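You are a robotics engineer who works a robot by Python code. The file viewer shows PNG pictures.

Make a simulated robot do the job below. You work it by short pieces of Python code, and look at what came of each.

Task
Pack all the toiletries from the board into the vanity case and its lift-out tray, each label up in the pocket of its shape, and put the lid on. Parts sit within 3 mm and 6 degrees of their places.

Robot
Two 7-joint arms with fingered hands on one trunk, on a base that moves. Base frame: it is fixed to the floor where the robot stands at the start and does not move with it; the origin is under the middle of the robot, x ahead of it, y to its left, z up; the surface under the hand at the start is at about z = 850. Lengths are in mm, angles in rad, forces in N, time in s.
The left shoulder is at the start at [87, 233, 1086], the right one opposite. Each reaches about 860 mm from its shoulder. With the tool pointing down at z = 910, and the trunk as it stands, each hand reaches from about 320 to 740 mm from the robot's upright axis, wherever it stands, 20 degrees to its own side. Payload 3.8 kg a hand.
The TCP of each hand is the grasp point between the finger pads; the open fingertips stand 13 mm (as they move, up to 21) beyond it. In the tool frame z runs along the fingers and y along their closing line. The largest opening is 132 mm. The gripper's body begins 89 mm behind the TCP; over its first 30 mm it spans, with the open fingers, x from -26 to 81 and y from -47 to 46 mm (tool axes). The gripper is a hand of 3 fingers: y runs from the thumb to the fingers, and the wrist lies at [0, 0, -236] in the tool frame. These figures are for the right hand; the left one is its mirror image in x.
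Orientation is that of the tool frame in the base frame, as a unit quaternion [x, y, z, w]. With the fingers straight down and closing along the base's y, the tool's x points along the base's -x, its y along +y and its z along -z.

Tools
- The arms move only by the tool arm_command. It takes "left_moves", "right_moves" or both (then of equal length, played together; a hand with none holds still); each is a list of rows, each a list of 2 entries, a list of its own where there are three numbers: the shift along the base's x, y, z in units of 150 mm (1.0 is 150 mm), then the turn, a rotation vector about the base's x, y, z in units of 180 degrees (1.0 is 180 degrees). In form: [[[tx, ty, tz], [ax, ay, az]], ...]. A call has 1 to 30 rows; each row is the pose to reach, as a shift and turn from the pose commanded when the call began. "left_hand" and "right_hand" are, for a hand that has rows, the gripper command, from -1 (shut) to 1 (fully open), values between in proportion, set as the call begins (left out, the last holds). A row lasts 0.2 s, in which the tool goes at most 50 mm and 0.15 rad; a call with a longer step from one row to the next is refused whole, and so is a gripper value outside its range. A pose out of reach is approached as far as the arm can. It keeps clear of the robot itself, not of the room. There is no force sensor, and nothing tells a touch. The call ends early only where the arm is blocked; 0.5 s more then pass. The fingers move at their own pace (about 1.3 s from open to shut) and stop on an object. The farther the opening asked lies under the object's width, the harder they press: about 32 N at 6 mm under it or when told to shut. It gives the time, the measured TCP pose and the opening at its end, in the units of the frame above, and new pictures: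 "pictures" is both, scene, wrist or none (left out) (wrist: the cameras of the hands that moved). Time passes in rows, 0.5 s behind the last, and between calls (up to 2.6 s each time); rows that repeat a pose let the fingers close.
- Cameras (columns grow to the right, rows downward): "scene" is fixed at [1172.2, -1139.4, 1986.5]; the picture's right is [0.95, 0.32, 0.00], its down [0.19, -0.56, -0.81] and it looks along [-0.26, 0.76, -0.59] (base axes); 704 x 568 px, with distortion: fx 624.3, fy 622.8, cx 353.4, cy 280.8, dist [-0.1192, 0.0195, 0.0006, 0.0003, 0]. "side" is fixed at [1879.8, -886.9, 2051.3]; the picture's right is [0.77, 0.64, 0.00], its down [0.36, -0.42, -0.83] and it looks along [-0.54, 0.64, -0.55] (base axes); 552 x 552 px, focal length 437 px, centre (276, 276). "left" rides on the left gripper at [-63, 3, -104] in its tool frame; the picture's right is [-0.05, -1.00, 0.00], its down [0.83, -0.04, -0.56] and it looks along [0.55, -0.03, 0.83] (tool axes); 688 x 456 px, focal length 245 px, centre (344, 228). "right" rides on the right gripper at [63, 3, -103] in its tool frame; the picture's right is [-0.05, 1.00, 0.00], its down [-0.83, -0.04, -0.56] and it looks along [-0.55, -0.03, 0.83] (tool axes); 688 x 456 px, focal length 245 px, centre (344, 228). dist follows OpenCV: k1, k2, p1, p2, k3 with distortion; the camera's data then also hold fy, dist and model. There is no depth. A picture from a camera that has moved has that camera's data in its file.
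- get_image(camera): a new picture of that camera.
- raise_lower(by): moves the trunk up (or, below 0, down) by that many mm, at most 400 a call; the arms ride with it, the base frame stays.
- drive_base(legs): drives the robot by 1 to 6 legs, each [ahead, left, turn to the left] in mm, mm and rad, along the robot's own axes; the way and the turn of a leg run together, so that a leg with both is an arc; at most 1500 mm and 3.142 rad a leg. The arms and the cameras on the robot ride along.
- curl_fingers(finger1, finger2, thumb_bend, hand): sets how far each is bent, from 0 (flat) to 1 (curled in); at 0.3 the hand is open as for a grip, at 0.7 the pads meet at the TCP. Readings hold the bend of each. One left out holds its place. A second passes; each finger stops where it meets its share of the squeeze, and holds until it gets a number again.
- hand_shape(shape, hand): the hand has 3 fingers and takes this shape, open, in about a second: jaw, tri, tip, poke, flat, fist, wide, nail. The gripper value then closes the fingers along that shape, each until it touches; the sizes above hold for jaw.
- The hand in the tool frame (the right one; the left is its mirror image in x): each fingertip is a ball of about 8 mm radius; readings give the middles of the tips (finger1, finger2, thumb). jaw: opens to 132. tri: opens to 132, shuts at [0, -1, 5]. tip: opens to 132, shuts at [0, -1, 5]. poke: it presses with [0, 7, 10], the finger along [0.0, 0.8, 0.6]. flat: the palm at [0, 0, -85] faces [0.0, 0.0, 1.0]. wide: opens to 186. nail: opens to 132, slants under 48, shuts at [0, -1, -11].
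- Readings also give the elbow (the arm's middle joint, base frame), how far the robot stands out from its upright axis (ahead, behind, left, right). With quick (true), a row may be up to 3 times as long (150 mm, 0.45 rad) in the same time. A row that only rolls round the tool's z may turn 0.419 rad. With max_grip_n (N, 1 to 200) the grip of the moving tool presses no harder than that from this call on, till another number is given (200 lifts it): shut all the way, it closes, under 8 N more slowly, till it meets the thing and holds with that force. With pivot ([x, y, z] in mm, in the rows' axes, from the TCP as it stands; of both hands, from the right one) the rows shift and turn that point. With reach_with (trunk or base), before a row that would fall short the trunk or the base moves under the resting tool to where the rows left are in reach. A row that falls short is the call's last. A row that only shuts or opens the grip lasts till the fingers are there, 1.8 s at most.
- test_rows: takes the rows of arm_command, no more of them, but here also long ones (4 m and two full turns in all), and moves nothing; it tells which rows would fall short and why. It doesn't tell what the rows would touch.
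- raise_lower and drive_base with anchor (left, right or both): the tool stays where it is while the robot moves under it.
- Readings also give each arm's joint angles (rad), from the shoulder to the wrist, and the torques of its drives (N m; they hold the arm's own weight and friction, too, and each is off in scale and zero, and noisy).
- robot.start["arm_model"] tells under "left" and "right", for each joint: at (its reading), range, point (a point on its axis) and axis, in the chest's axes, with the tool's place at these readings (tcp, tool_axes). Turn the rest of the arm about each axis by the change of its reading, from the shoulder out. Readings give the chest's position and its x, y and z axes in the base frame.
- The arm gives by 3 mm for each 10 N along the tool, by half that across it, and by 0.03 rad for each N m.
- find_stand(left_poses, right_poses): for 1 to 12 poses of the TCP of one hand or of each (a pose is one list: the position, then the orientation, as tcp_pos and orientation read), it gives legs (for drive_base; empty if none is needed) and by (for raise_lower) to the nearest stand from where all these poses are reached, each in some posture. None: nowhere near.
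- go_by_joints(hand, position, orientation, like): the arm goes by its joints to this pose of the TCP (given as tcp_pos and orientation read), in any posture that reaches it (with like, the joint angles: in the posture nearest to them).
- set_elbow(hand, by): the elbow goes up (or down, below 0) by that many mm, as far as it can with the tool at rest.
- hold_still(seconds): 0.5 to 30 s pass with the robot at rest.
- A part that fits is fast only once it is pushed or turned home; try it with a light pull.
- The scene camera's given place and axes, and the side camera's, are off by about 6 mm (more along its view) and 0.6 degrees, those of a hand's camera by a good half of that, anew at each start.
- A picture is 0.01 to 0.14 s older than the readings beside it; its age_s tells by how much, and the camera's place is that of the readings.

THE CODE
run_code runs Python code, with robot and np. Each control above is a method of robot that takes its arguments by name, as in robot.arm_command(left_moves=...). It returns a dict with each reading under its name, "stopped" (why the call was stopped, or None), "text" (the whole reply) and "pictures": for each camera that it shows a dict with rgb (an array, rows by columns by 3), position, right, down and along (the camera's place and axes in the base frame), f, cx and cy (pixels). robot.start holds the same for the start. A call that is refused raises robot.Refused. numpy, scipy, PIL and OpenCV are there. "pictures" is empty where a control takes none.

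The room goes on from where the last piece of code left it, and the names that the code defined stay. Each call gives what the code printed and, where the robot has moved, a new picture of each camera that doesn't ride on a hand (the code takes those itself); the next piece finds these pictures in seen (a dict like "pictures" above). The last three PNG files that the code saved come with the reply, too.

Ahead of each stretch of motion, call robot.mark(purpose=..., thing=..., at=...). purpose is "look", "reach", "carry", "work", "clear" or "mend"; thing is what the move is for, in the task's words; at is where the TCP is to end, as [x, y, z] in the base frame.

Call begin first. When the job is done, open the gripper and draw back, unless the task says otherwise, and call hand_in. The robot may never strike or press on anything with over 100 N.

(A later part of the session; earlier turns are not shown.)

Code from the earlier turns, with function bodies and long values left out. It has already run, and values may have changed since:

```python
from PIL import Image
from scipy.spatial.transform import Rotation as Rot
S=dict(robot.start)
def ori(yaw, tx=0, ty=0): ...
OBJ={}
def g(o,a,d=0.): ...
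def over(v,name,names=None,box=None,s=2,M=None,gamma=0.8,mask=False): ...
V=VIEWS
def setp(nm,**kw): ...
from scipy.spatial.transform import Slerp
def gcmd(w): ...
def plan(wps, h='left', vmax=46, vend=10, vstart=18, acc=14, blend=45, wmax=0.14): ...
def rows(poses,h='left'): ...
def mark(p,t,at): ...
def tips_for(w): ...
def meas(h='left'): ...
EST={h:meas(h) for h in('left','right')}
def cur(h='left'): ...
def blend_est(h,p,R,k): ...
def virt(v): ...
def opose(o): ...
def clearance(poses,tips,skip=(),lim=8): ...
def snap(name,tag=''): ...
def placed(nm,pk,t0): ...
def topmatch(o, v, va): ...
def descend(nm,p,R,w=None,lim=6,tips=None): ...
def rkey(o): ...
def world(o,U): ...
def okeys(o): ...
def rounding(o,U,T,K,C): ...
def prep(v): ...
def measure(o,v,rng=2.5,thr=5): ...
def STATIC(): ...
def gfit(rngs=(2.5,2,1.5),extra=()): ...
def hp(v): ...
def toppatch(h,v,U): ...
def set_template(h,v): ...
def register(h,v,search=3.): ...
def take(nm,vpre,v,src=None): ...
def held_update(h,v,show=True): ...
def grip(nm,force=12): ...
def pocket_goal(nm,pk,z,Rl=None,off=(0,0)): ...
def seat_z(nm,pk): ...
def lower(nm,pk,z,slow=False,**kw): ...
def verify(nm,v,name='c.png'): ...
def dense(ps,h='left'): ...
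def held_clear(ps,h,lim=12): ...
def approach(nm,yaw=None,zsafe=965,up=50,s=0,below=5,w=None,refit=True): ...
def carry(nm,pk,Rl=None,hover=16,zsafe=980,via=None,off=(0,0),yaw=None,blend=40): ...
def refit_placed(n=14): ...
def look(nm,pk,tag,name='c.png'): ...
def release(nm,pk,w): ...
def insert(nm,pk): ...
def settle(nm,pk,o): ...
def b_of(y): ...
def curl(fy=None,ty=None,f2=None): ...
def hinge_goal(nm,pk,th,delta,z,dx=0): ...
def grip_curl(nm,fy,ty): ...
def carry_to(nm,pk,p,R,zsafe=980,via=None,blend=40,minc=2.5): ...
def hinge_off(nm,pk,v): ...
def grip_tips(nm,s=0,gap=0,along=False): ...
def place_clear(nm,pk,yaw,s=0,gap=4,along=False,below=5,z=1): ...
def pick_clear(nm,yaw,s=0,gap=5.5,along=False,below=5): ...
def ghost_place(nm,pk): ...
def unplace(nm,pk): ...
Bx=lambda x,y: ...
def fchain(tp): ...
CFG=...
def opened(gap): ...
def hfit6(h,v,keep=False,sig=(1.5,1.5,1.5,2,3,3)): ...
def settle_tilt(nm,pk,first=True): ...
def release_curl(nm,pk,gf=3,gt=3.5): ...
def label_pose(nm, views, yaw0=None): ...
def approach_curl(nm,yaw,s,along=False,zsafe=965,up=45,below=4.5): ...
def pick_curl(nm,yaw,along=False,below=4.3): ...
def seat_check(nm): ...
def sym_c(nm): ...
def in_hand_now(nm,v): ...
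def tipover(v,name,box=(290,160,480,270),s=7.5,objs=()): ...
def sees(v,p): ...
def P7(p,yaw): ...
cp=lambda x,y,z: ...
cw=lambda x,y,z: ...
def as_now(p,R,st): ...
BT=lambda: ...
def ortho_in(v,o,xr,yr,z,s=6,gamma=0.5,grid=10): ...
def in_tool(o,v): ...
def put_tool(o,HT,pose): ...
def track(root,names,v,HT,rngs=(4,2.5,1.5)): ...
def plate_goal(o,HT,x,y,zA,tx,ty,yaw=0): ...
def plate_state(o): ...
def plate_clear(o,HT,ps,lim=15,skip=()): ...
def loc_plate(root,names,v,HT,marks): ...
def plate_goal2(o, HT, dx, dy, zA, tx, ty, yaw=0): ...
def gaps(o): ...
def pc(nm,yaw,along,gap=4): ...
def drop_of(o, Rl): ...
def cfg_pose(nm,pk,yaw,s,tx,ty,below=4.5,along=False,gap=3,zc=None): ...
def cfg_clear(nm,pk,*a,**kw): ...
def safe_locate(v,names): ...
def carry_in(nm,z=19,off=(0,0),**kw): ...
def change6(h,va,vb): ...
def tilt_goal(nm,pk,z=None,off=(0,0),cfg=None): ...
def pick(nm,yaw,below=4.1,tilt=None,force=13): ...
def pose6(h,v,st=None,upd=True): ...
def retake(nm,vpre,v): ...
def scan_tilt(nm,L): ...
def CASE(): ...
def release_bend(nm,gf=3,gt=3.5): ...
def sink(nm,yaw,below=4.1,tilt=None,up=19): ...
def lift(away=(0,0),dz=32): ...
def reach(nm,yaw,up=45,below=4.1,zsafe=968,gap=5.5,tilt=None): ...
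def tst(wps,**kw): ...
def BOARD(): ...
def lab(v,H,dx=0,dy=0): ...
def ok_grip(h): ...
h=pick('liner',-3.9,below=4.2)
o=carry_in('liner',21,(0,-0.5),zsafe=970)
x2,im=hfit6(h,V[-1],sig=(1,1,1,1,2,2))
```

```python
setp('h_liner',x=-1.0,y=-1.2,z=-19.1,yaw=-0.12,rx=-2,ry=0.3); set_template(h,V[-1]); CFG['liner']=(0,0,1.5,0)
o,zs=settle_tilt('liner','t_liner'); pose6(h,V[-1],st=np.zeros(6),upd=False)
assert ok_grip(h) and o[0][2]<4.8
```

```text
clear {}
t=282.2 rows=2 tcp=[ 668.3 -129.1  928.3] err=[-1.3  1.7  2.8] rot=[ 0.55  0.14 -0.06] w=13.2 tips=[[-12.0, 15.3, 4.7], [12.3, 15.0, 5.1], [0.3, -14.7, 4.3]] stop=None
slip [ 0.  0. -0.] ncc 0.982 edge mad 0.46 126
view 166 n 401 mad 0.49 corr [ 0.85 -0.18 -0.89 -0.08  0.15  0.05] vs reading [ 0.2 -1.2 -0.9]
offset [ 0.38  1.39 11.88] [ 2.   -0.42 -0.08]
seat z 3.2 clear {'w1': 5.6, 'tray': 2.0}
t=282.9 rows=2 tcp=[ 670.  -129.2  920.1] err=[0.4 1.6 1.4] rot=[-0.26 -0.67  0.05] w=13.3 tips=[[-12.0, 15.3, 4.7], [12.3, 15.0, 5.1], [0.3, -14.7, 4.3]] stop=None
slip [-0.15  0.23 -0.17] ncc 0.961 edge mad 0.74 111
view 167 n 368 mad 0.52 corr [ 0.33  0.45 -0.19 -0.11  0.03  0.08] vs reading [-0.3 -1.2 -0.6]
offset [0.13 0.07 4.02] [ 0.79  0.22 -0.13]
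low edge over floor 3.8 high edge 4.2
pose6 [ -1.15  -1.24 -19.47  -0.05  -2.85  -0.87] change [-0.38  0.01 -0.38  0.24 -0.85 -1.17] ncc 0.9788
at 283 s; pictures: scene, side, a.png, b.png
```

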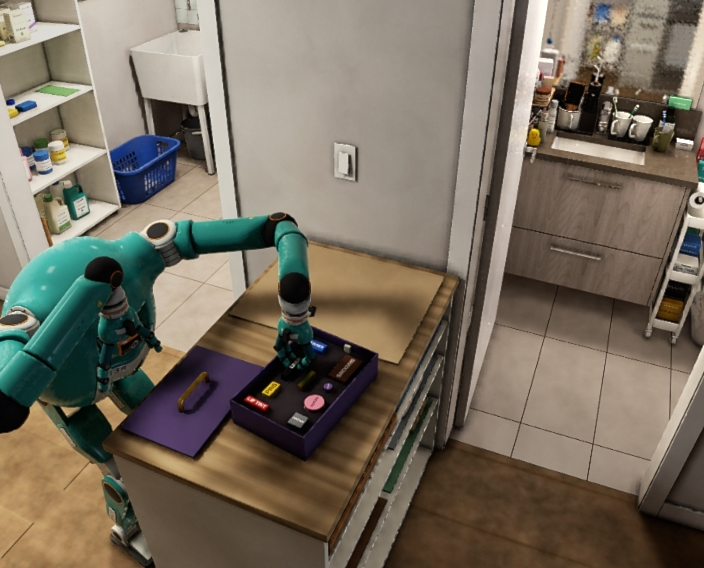

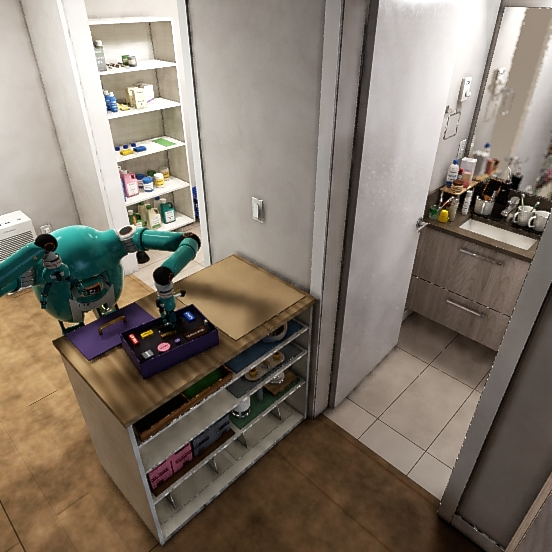

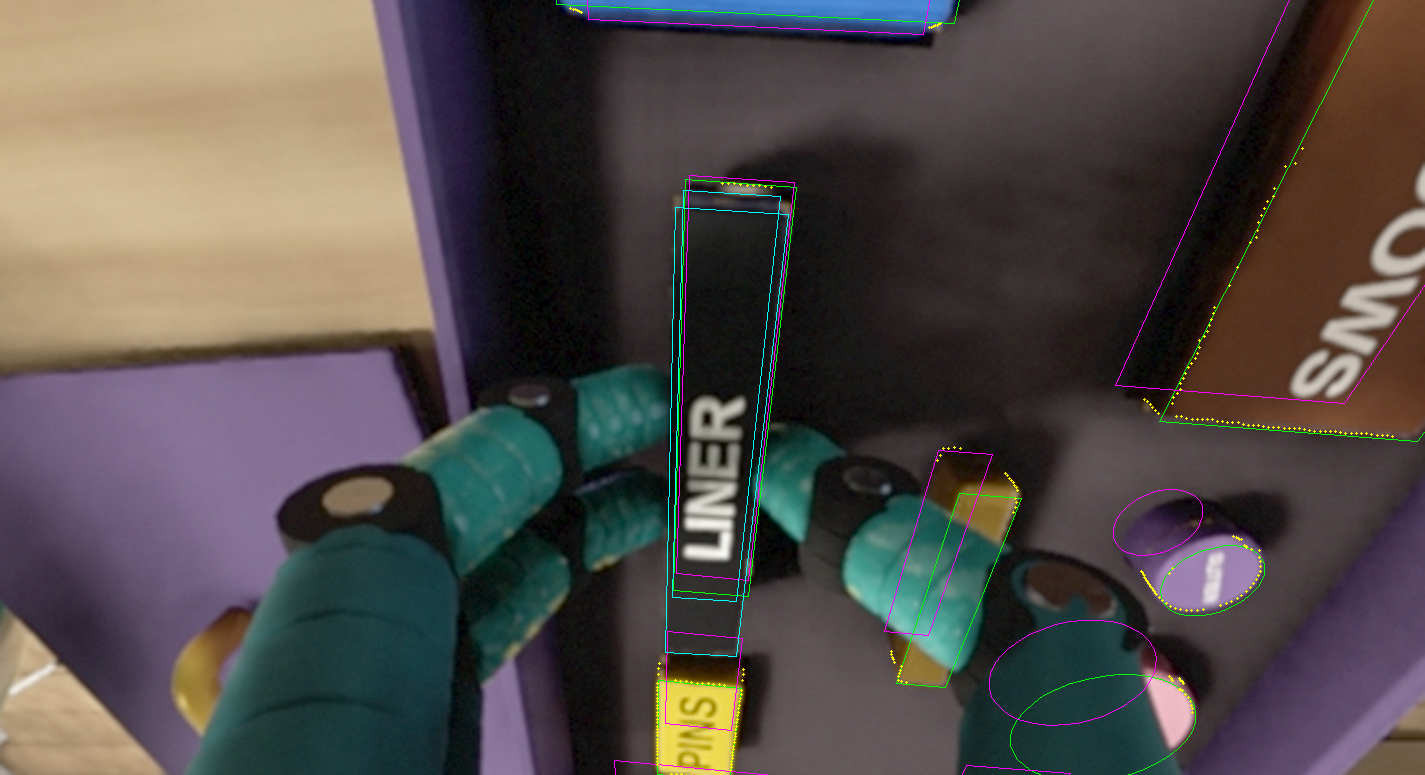

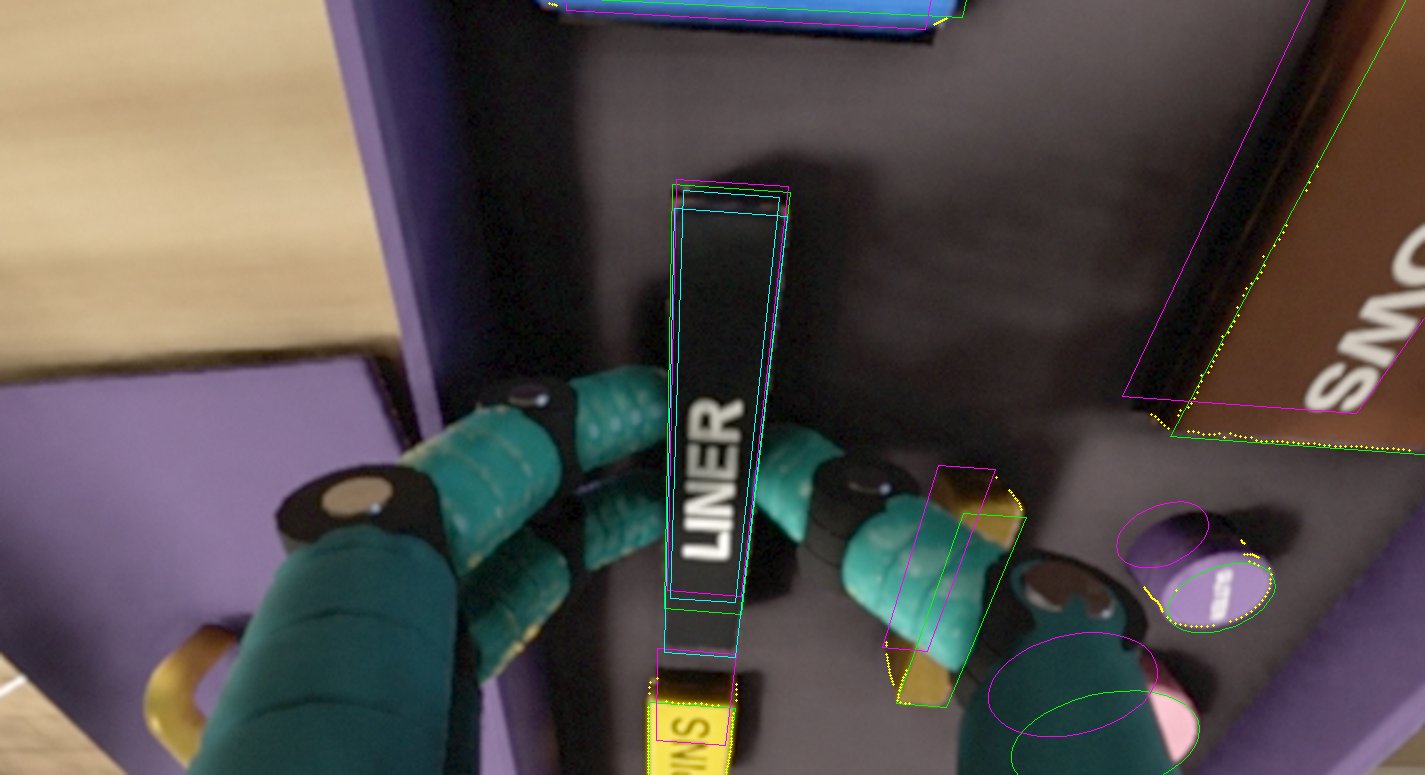

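```python
pose6(h,V[-1],st=np.zeros(6)); set_template(h,V[-1])
release('liner','t_liner',23); seat_check('liner')
# the lid's handle, from pictures in hand
ld=OBJ['lid']; vs=[V[i] for i in (86,95,88,161,100,157)]; print([(v['id'],v['name']) for v in vs])
ims=[ortho_in(v,ld,(-70,70),(-90,90),4+30,s=3,gamma=0.7,grid=20) for v in vs]
I=Image.new('RGB',(3*540,2*420)); [I.paste(x,(540*(k%3),420*(k//3))) for k,x in enumerate(ims)]; I.save('a.png')
```

```text
pose6 [ -1.15  -1.24 -19.47  -0.05  -2.85  -0.87] change [-0.38  0.01 -0.38  0.24 -0.85 -1.17] ncc 0.9788
t=284.2 tcp=[669.6, -129.2, 919.7] w=22.1 tips=[[-11.7, 19.3, 6.6], [12.2, 20.5, 5.0], [0.5, -19.0, 2.9]] bend=[0.63, 0.63, 0.63] stop=None
view 168 n 365 mad 0.42 corr [ 0.4   0.53 -0.12 -0.1   0.05  0.06] vs reading [-0.2 -1.1 -0.5]
seated? liner top off [-0.2  1.5 -1.1] yaw/tilt [-0.2 -1.  -0.7] edges 67
liner seated fit [-1.   1.4 -0. ] ncc 0.983 | free [-0.9  0.3 -1.6  0.2 -0.2 -0.4] ncc 0.992
[(86, 'right'), (95, 'right'), (88, 'left'), (161, 'left'), (100, 'left'), (157, 'left')]
at 284 s; pictures: scene, side, c.png, a.png
```

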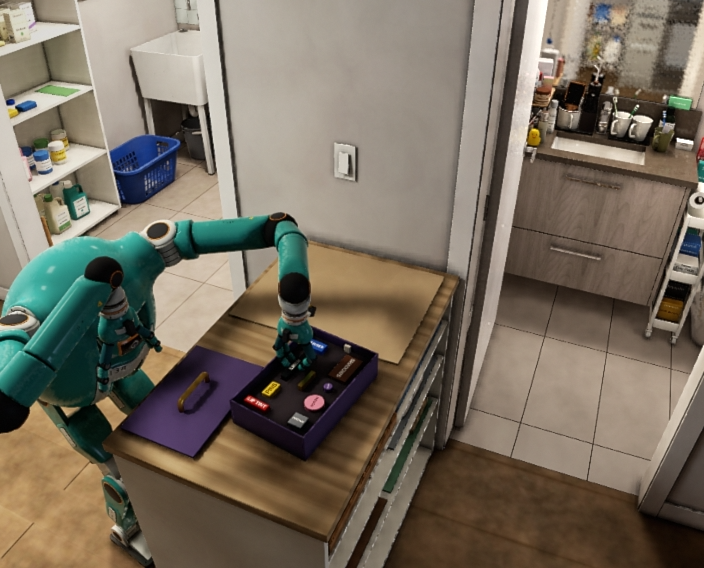

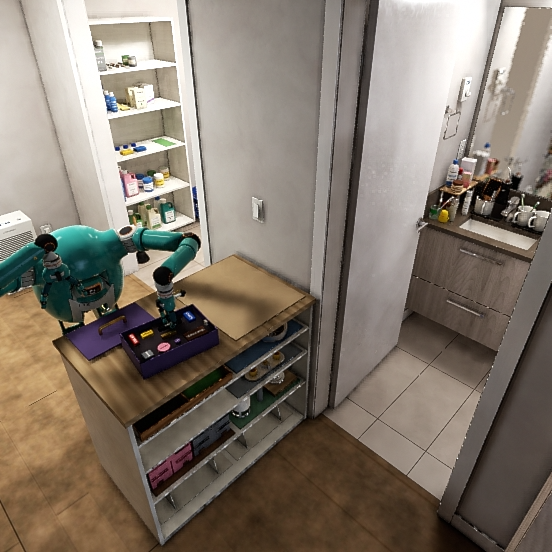

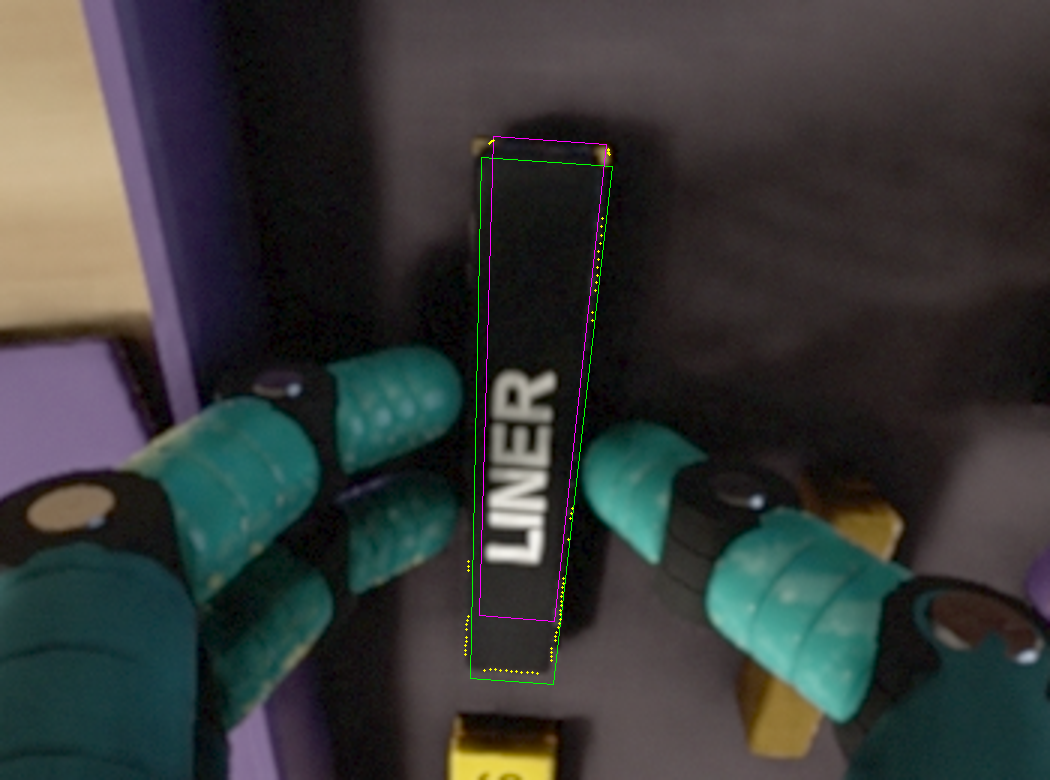

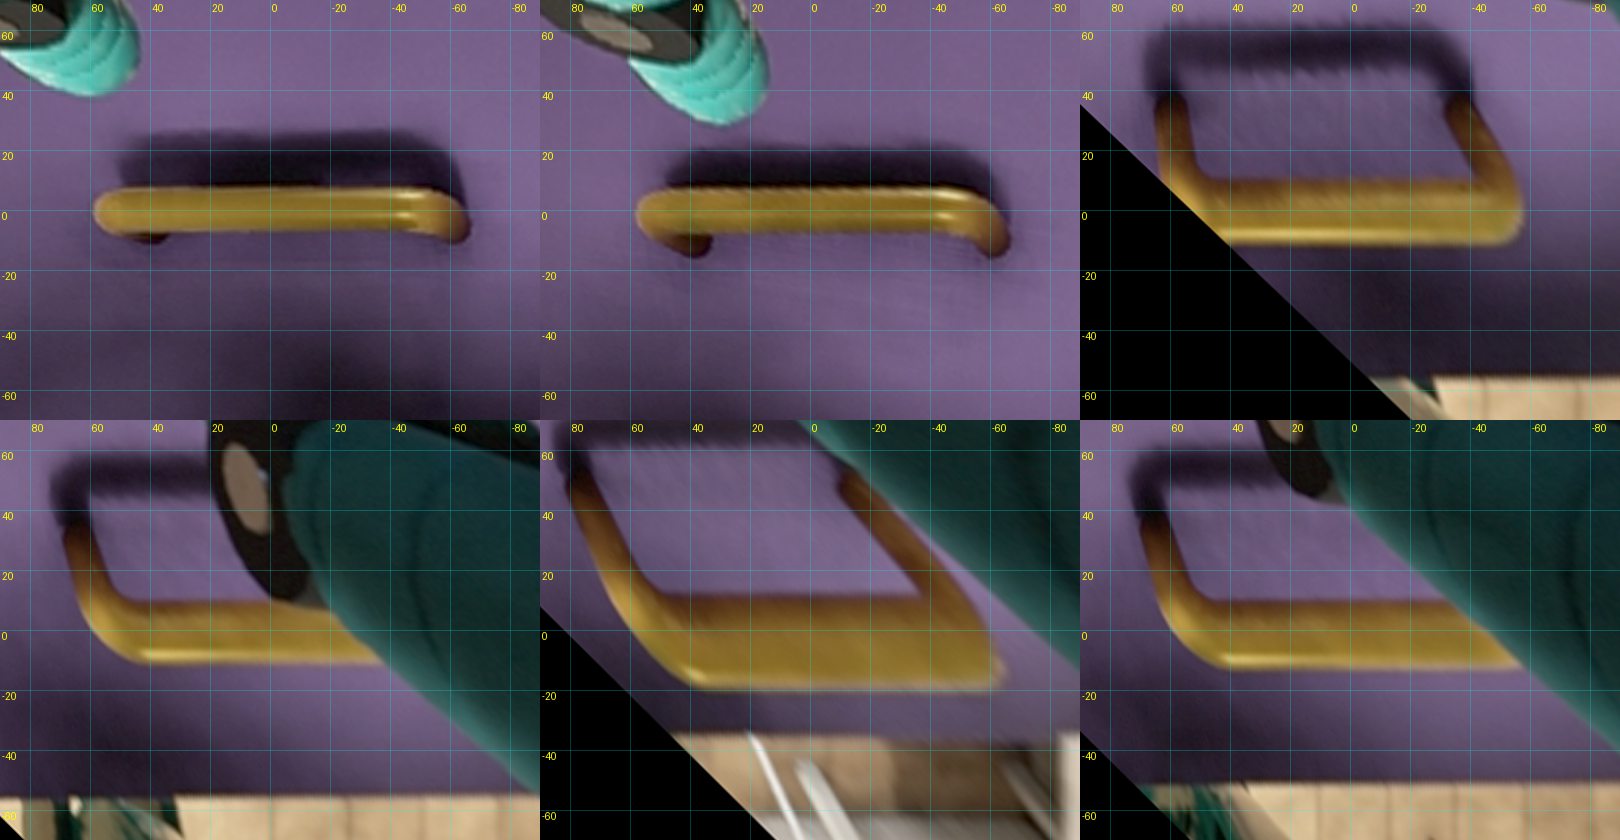

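```python
tl,Rl_=opose(ld); print(tl,g(ld,'yaw'))
a=over(V[162],None,names=[],box=(530,200,688,380),s=4.5,gamma=0.4); b=over(V[145],None,names=[],box=(520,200,688,380),s=4.5,gamma=0.4)
I=Image.new('RGB',(a.width+b.width,a.height)); I.paste(a,(0,0)); I.paste(b,(a.width,0)); I.save('a.png')
pb=tl+[0,0,4+30.5-1+4.6]; Rb=ori(g(ld,'yaw')+90); p0,R0=cur(); pr,Rr=meas('right'); print(pr,S['right_elbow'])
L=plan([((p0[0],p0[1],975),R0,25),((pb[0],pb[1],975),Rb,45),(pb,Rb)]); rl=rows(L,'left')
print(robot.test_rows(left_moves=rl)['text'][:400])
for d in [(-60,-110,0),(-30,-90,0)]:
    n=len(rl); rr=[[list(np.array(d)*min(1,(i+1)/7)/150),[0,0,0]] for i in range(n)]
    print(d,robot.test_rows(left_moves=rl,right_moves=rr)['text'][:500])
```

```text
[ 453.85111105 -266.26096561  854.95550562] -4.190780490981189
[ 406.4 -397.7 1067.6] [348.8, -665.8, 1184.8]
every row is in reach
left fingertips at the last pose, as now bent (base frame): [[437.0, -252.0, 886.0], [434.0, -275.0, 887.0], [474.0, -266.0, 889.0]]
(-60, -110, 0) every row is in reach
left fingertips at the last pose, as now bent (base frame): [[437.0, -252.0, 886.0], [434.0, -275.0, 887.0], [474.0, -266.0, 889.0]]
right fingertips at the last pose, as now bent (base frame): [[350.0, -433.0, 1063.0], [373.0, -437.0, 1063.0], [332.0, -581.0, 1064.0]]
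(-30, -90, 0) every row is in reach
left fingertips at the last pose, as now bent (base frame): [[437.0, -252.0, 886.0], [434.0, -275.0, 887.0], [474.0, -266.0, 889.0]]
right fingertips at the last pose, as now bent (base frame): [[380.0, -413.0, 1063.0], [403.0, -417.0, 1063.0], [362.0, -561.0, 1064.0]]
at 284 s; pictures: scene, side, a.png
```

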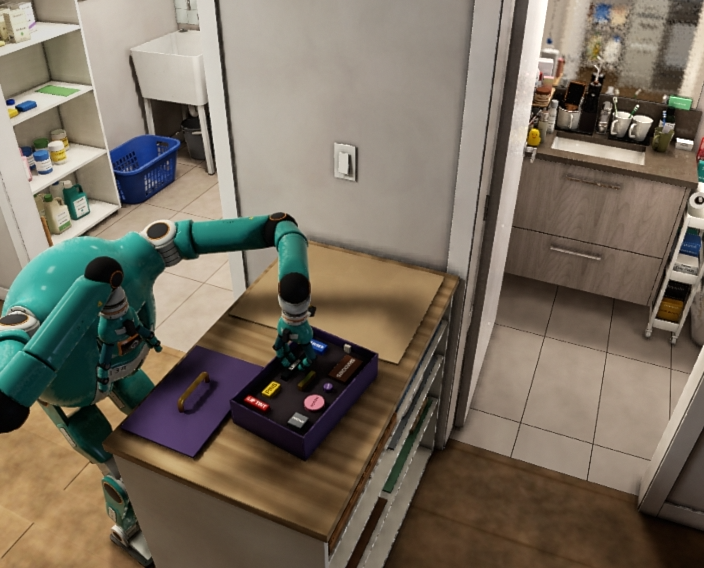

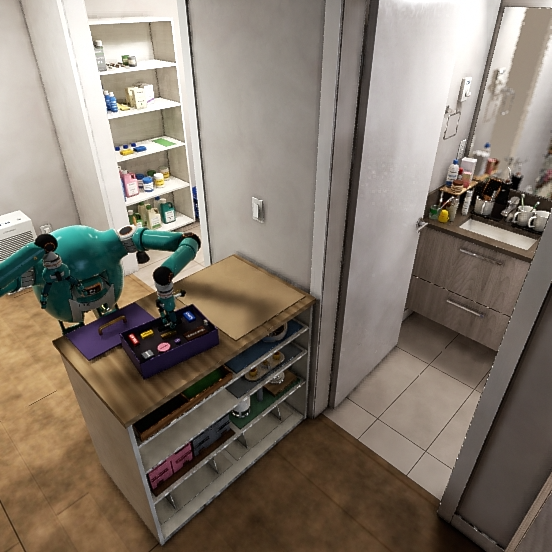

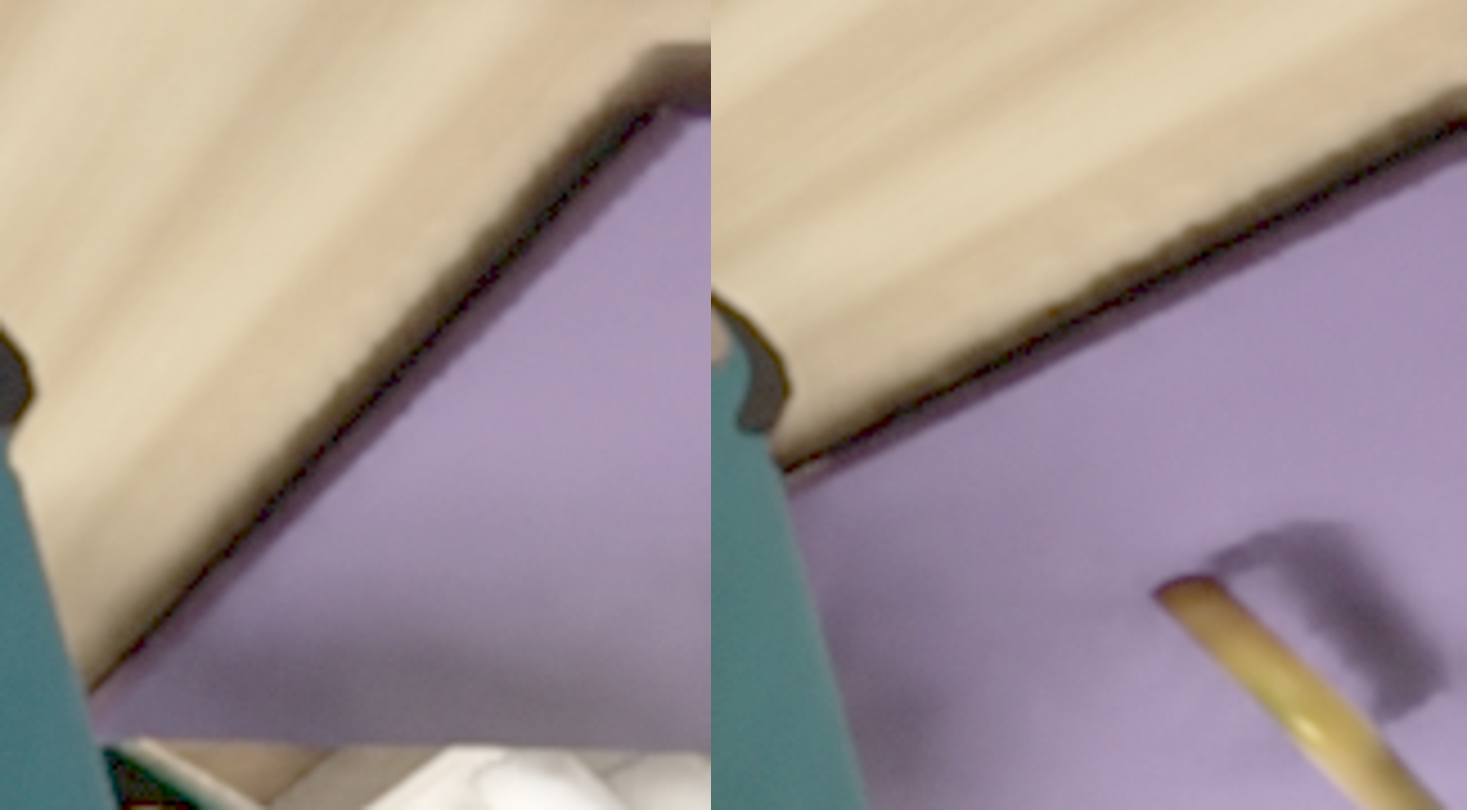

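```python
import inspect
print(ld.keys(), ld['k'])
print(cur('left')[0],cur('right')[0],meas('right')[0], meas('right')[1].as_matrix().round(2))
```

```text
dict_keys(['name', 'kind', 'hole', 'k', 't0', 't1', 'nobot', 'filt']) {'x': 'lid.x', 'y': 'lid.y', 'z': 'lid.z', 'yaw': 'lid.yaw', 'L': 'lid.L', 'W': 'lid.W', 'H': 'lid.H'}
[ 669.37646482 -130.32240943  919.24072235] [ 405.88853391 -398.00690538 1067.37505172] [ 406.4 -397.7 1067.6] [[-0.98  0.2   0.  ]
 [ 0.2   0.98  0.  ]
 [ 0.    0.   -1.  ]]
at 284 s; pictures: none, as the robot has not moved
```

```python
from PIL import Image
a=robot.get_image(camera='scene')['pictures']['scene']['rgb']; b=robot.get_image(camera='side')['pictures']['side']['rgb']; c=robot.get_image(camera='right')['pictures']['right']['rgb']
Image.fromarray(a).resize((1408,1136),Image.LANCZOS).save('sc.png'); Image.fromarray(b).resize((1104,1104),Image.LANCZOS).save('sd.png'); Image.fromarray(c).resize((1376,912),Image.LANCZOS).save('rt.png')
print(S['left_elbow'] if 'left_elbow' in S else S.keys(), S['right_elbow'])
```

```text
[527.9, 123.9, 1131.3] [348.8, -665.8, 1184.8]
at 284 s; pictures: sc.png, sd.png, rt.png
```

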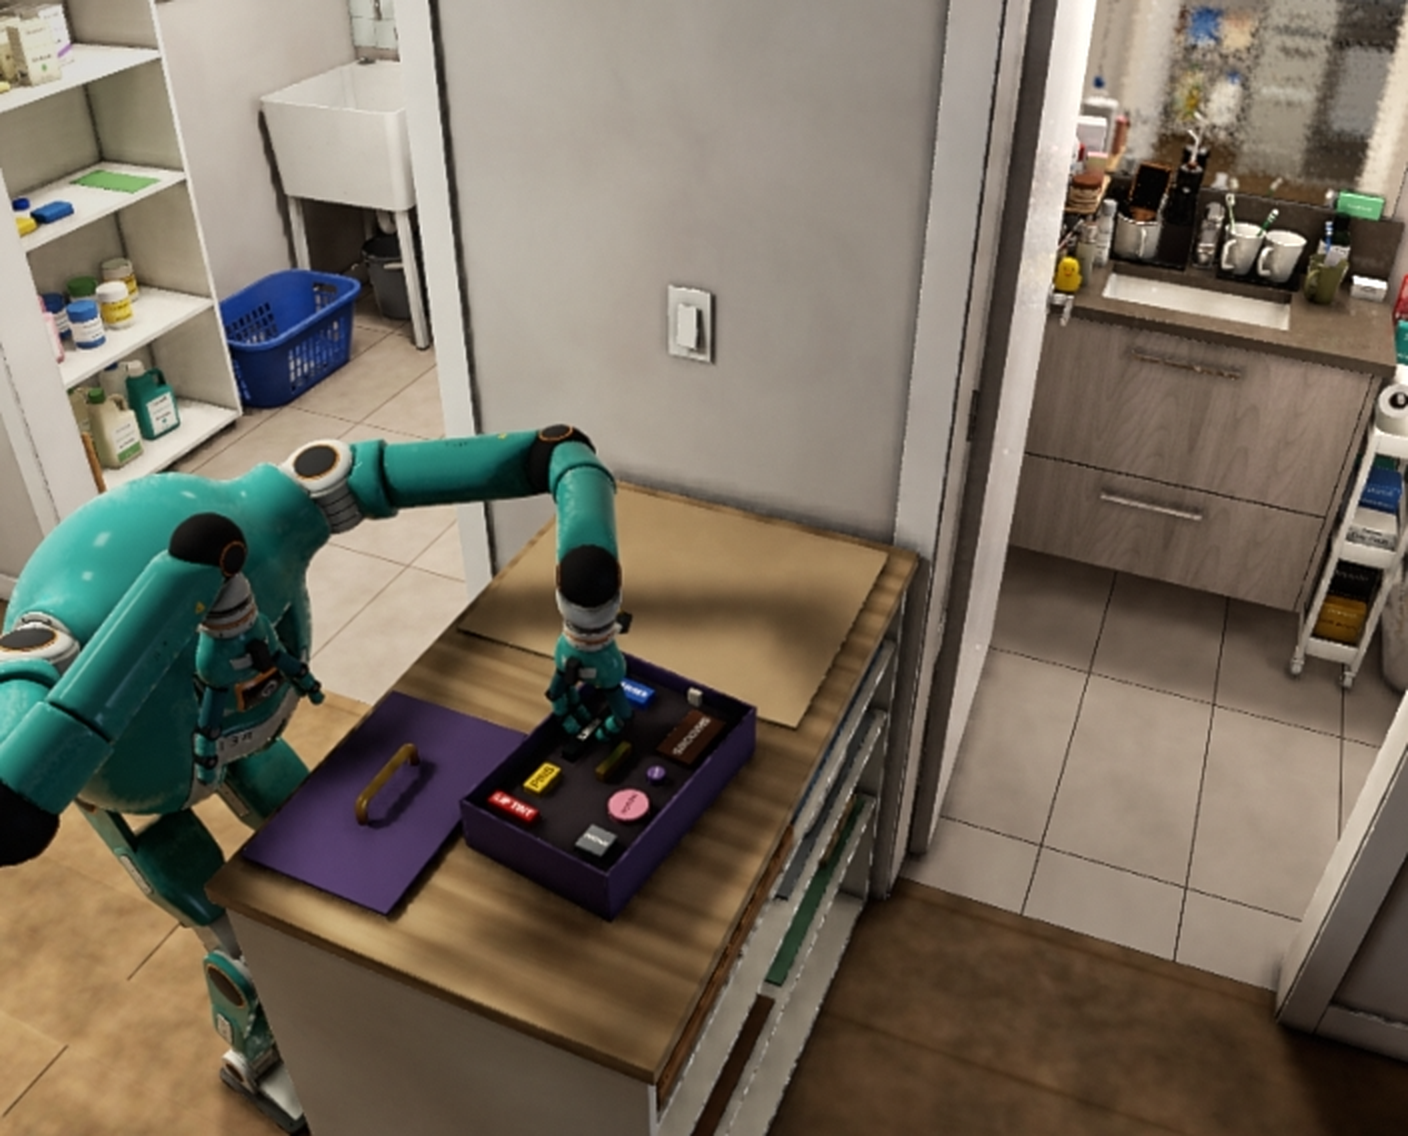

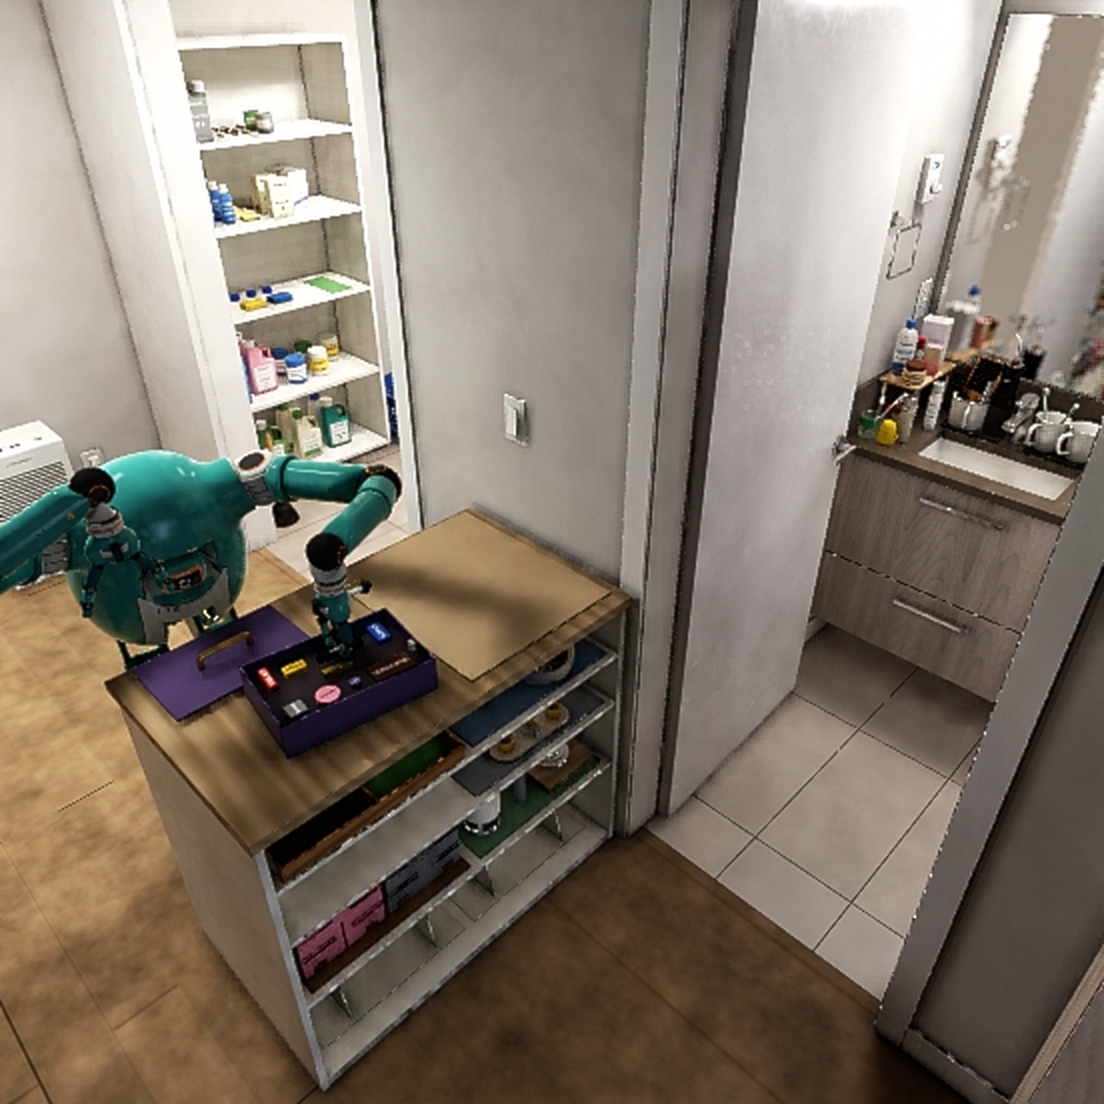

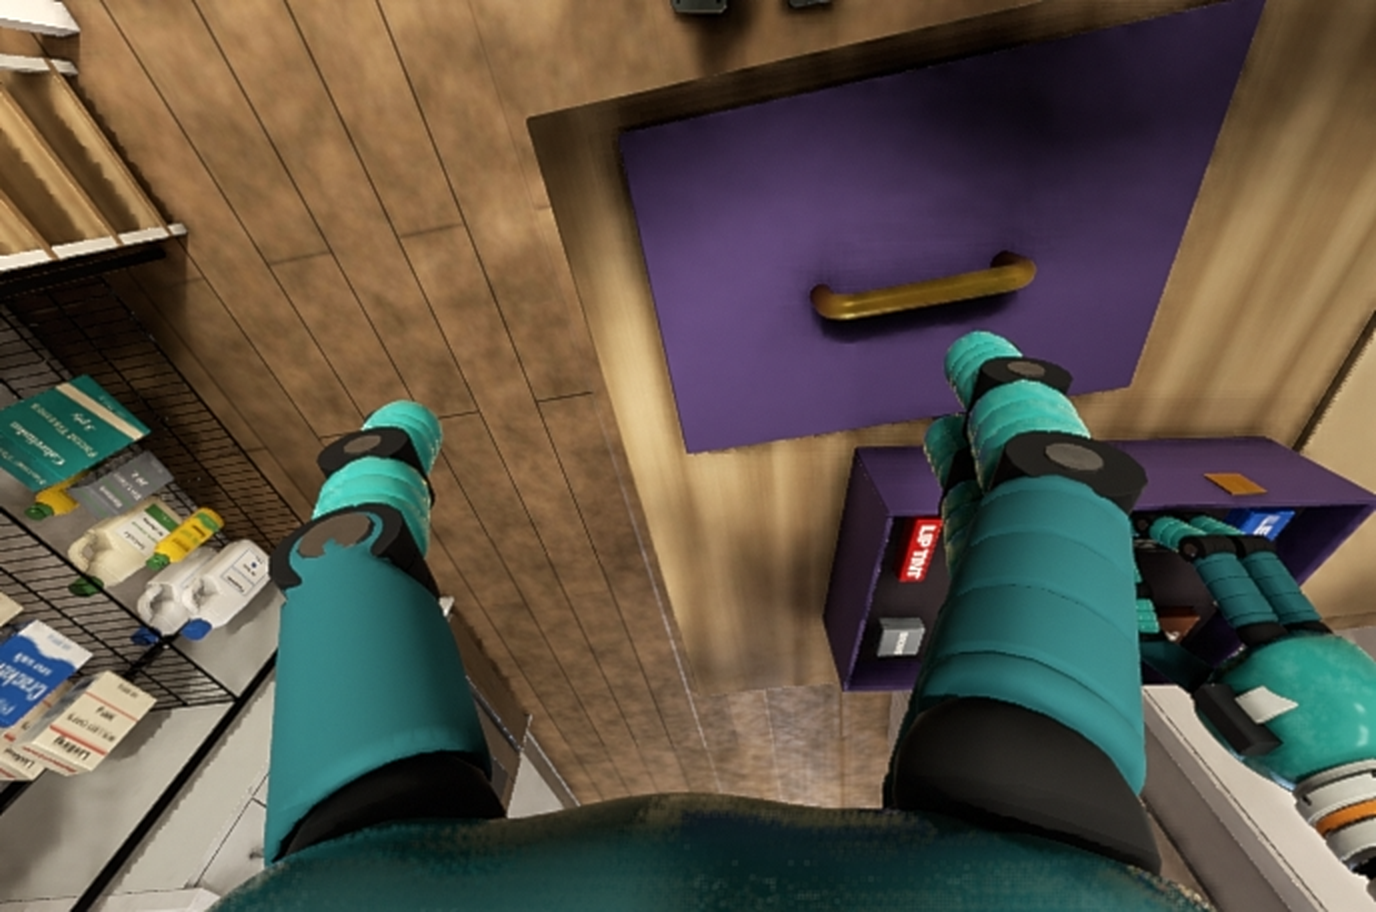

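```python
lift((0,0),38)
v=V[-1]
Image.fromarray(v['rgb']).resize((1376,912),Image.LANCZOS).save('lf.png')
```

```text
lift {}
t=285.3 rows=3 tcp=[ 671.6 -127.7  954.2] err=[ 2.2  2.6 -3. ] rot=[ 0.17  0.11 -0.09] w=22.2 tips=[[-11.7, 19.3, 6.6], [12.2, 20.5, 5.0], [-0.4, -21.3, 3.6]] stop=None
view 169 n 506 mad 0.44 corr [-0.12  0.46 -1.19 -0.01  0.18 -0.1 ] vs reading [-1.1 -2.   0.9]
seated? liner top off [ 0.9  0.2 -0.5] yaw/tilt [-0.1 -0.4  1. ] edges 74
at 285 s; pictures: scene, side, lf.png
```

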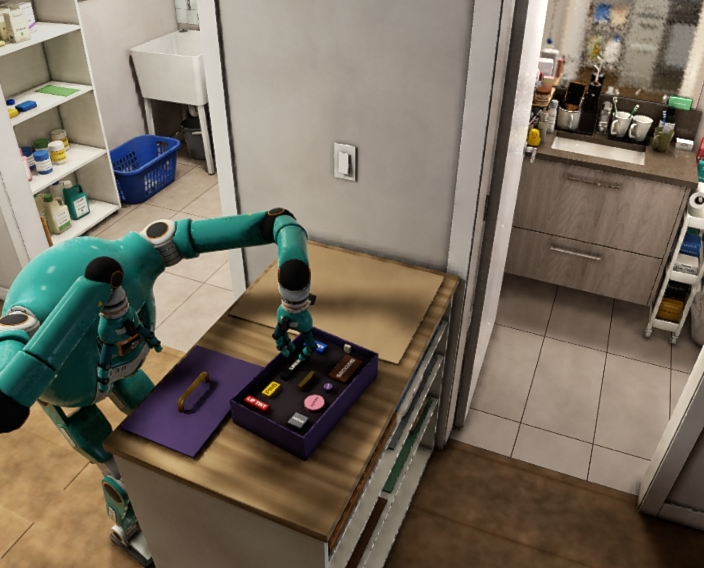

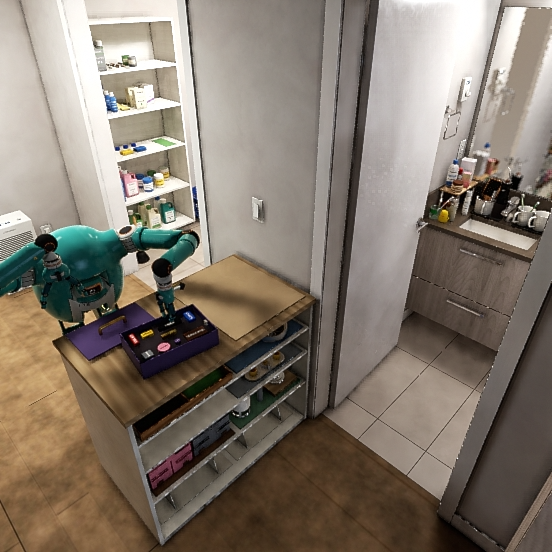

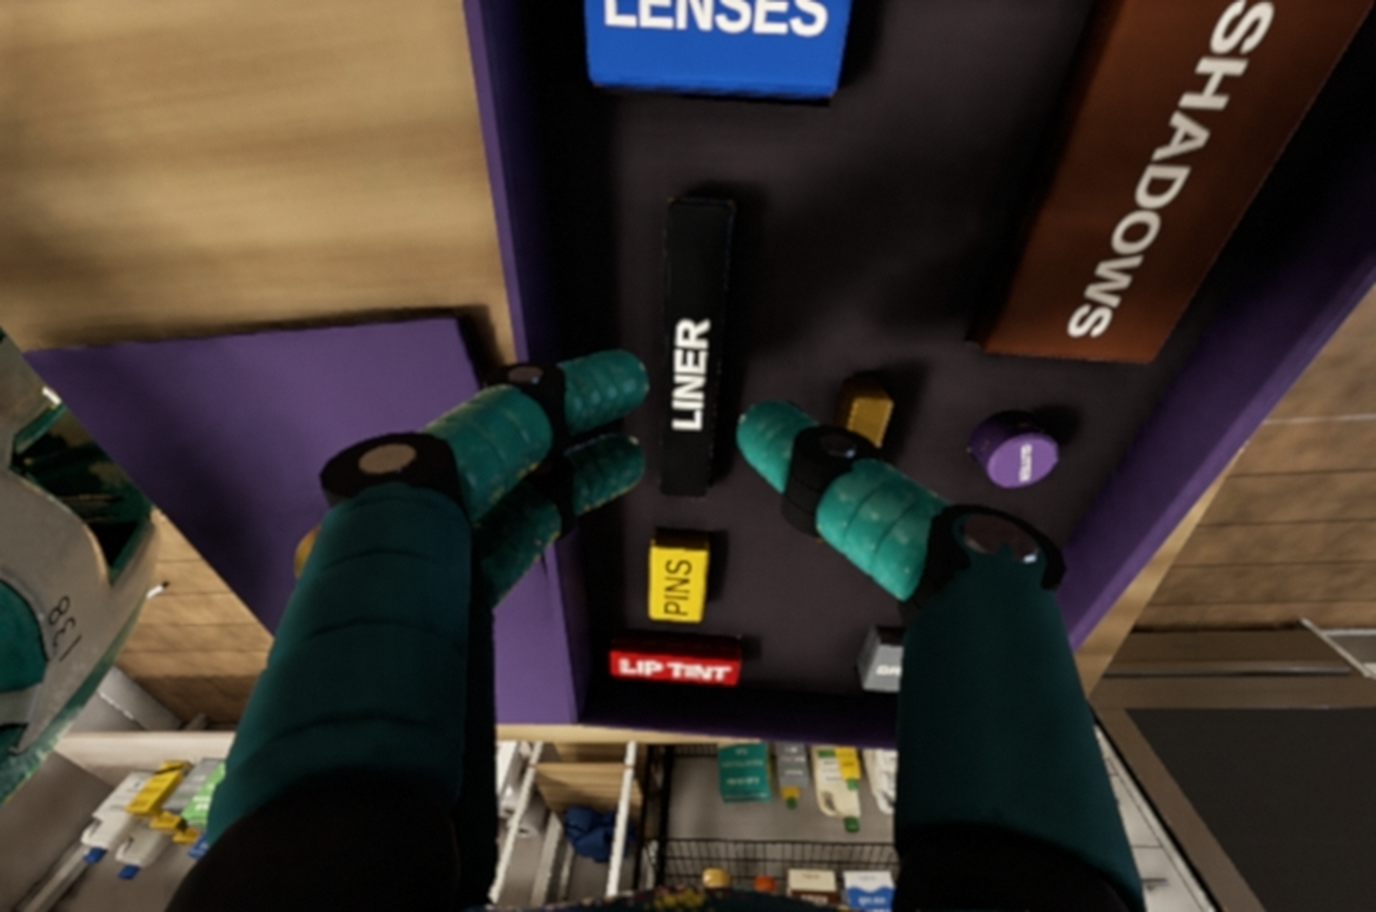

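```python
p0,R0=cur(); Rl=ori(85.8); hov=np.array([453.9,-266.3,925.])
wps=[(p0+[-25,-15,18],Slerp([0,1],Rot.concatenate([R0,Rl]))(0.15),25),(hov+[18,11,42],Rl,35),(hov,Rl)]
PL=plan(wps,'left',vstart=22,vend=12)
print(len(PL),clearance(dense(PL),tips_for(44),lim=25))
n=len(PL); k=min(6,n); u=np.clip(np.arange(1,n+1)/k,0,1); u=u*u*(3-2*u)
pr,Rr_=cur('right'); dR=np.array([-60,-110,0.])
PR=[(pr+dR*a,Rr_) for a in u]
print(robot.test_rows(left_moves=rows(PL,'left'),right_moves=rows(PR,'right'))['text'])
print(np.array([p for p,_ in PL]).round(0))
```

```text
9 {'w1': 20.8}
every row is in reach
left fingertips at the last pose, as now bent (base frame): [[436.0, -252.0, 920.0], [433.0, -276.0, 921.0], [475.0, -267.0, 922.0]]
right fingertips at the last pose, as now bent (base frame): [[350.0, -433.0, 1063.0], [373.0, -437.0, 1063.0], [332.0, -581.0, 1064.0]]
[[ 656. -138.  965.]
 [ 629. -155.  972.]
 [ 592. -179.  971.]
 [ 553. -204.  970.]
 [ 516. -227.  969.]
 [ 486. -246.  965.]
 [ 467. -258.  951.]
 [ 458. -264.  935.]
 [ 454. -266.  925.]]
at 285 s; pictures: scene, side
```

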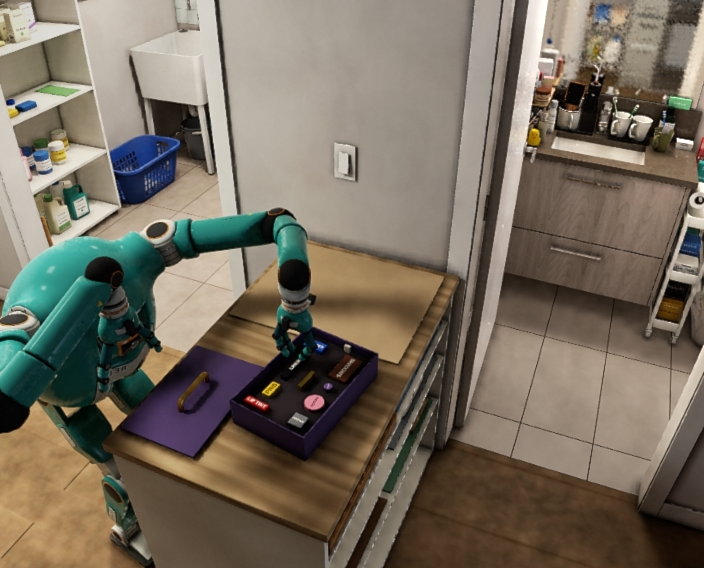

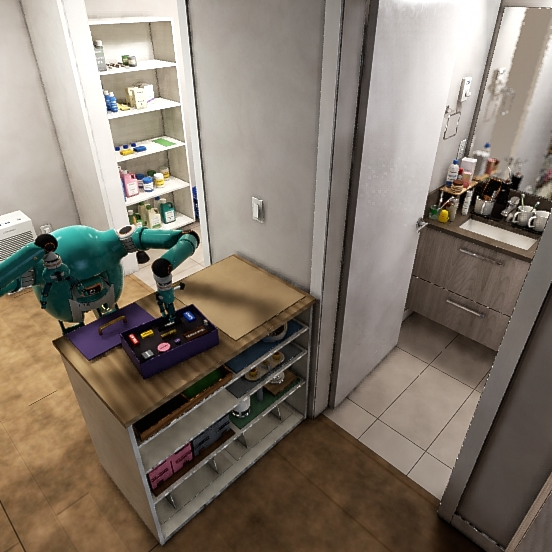

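```python
mark('reach','lid',[453.9,-266.3,892])
r=robot.arm_command(left_moves=rows(PL,'left'),right_moves=rows(PR,'right'),left_hand=gcmd(44)); S.update(r)
blend_est('left',*PL[-1],0.4); EST['right']=meas('right')
print(S['t'],r['stopped'],meas('left')[0],meas('right')[0],S['left_grip_width'],S['left_fingertips'])
vl=snap('left','lidhover'); vr=snap('right','lidhover')
Image.fromarray(vl['rgb']).resize((1376,912),Image.LANCZOS).save('lf.png'); Image.fromarray(vr['rgb']).resize((1376,912),Image.LANCZOS).save('rt.png')
```

```text
287.5 None [ 453.9 -265.6  926.8] [ 347.2 -507.2 1066.3] 42.7 [[-11.7, 30.0, 5.8], [11.7, 28.1, 5.7], [0.0, -30.8, 3.6]]
at 288 s; pictures: scene, side, lf.png, rt.png
```

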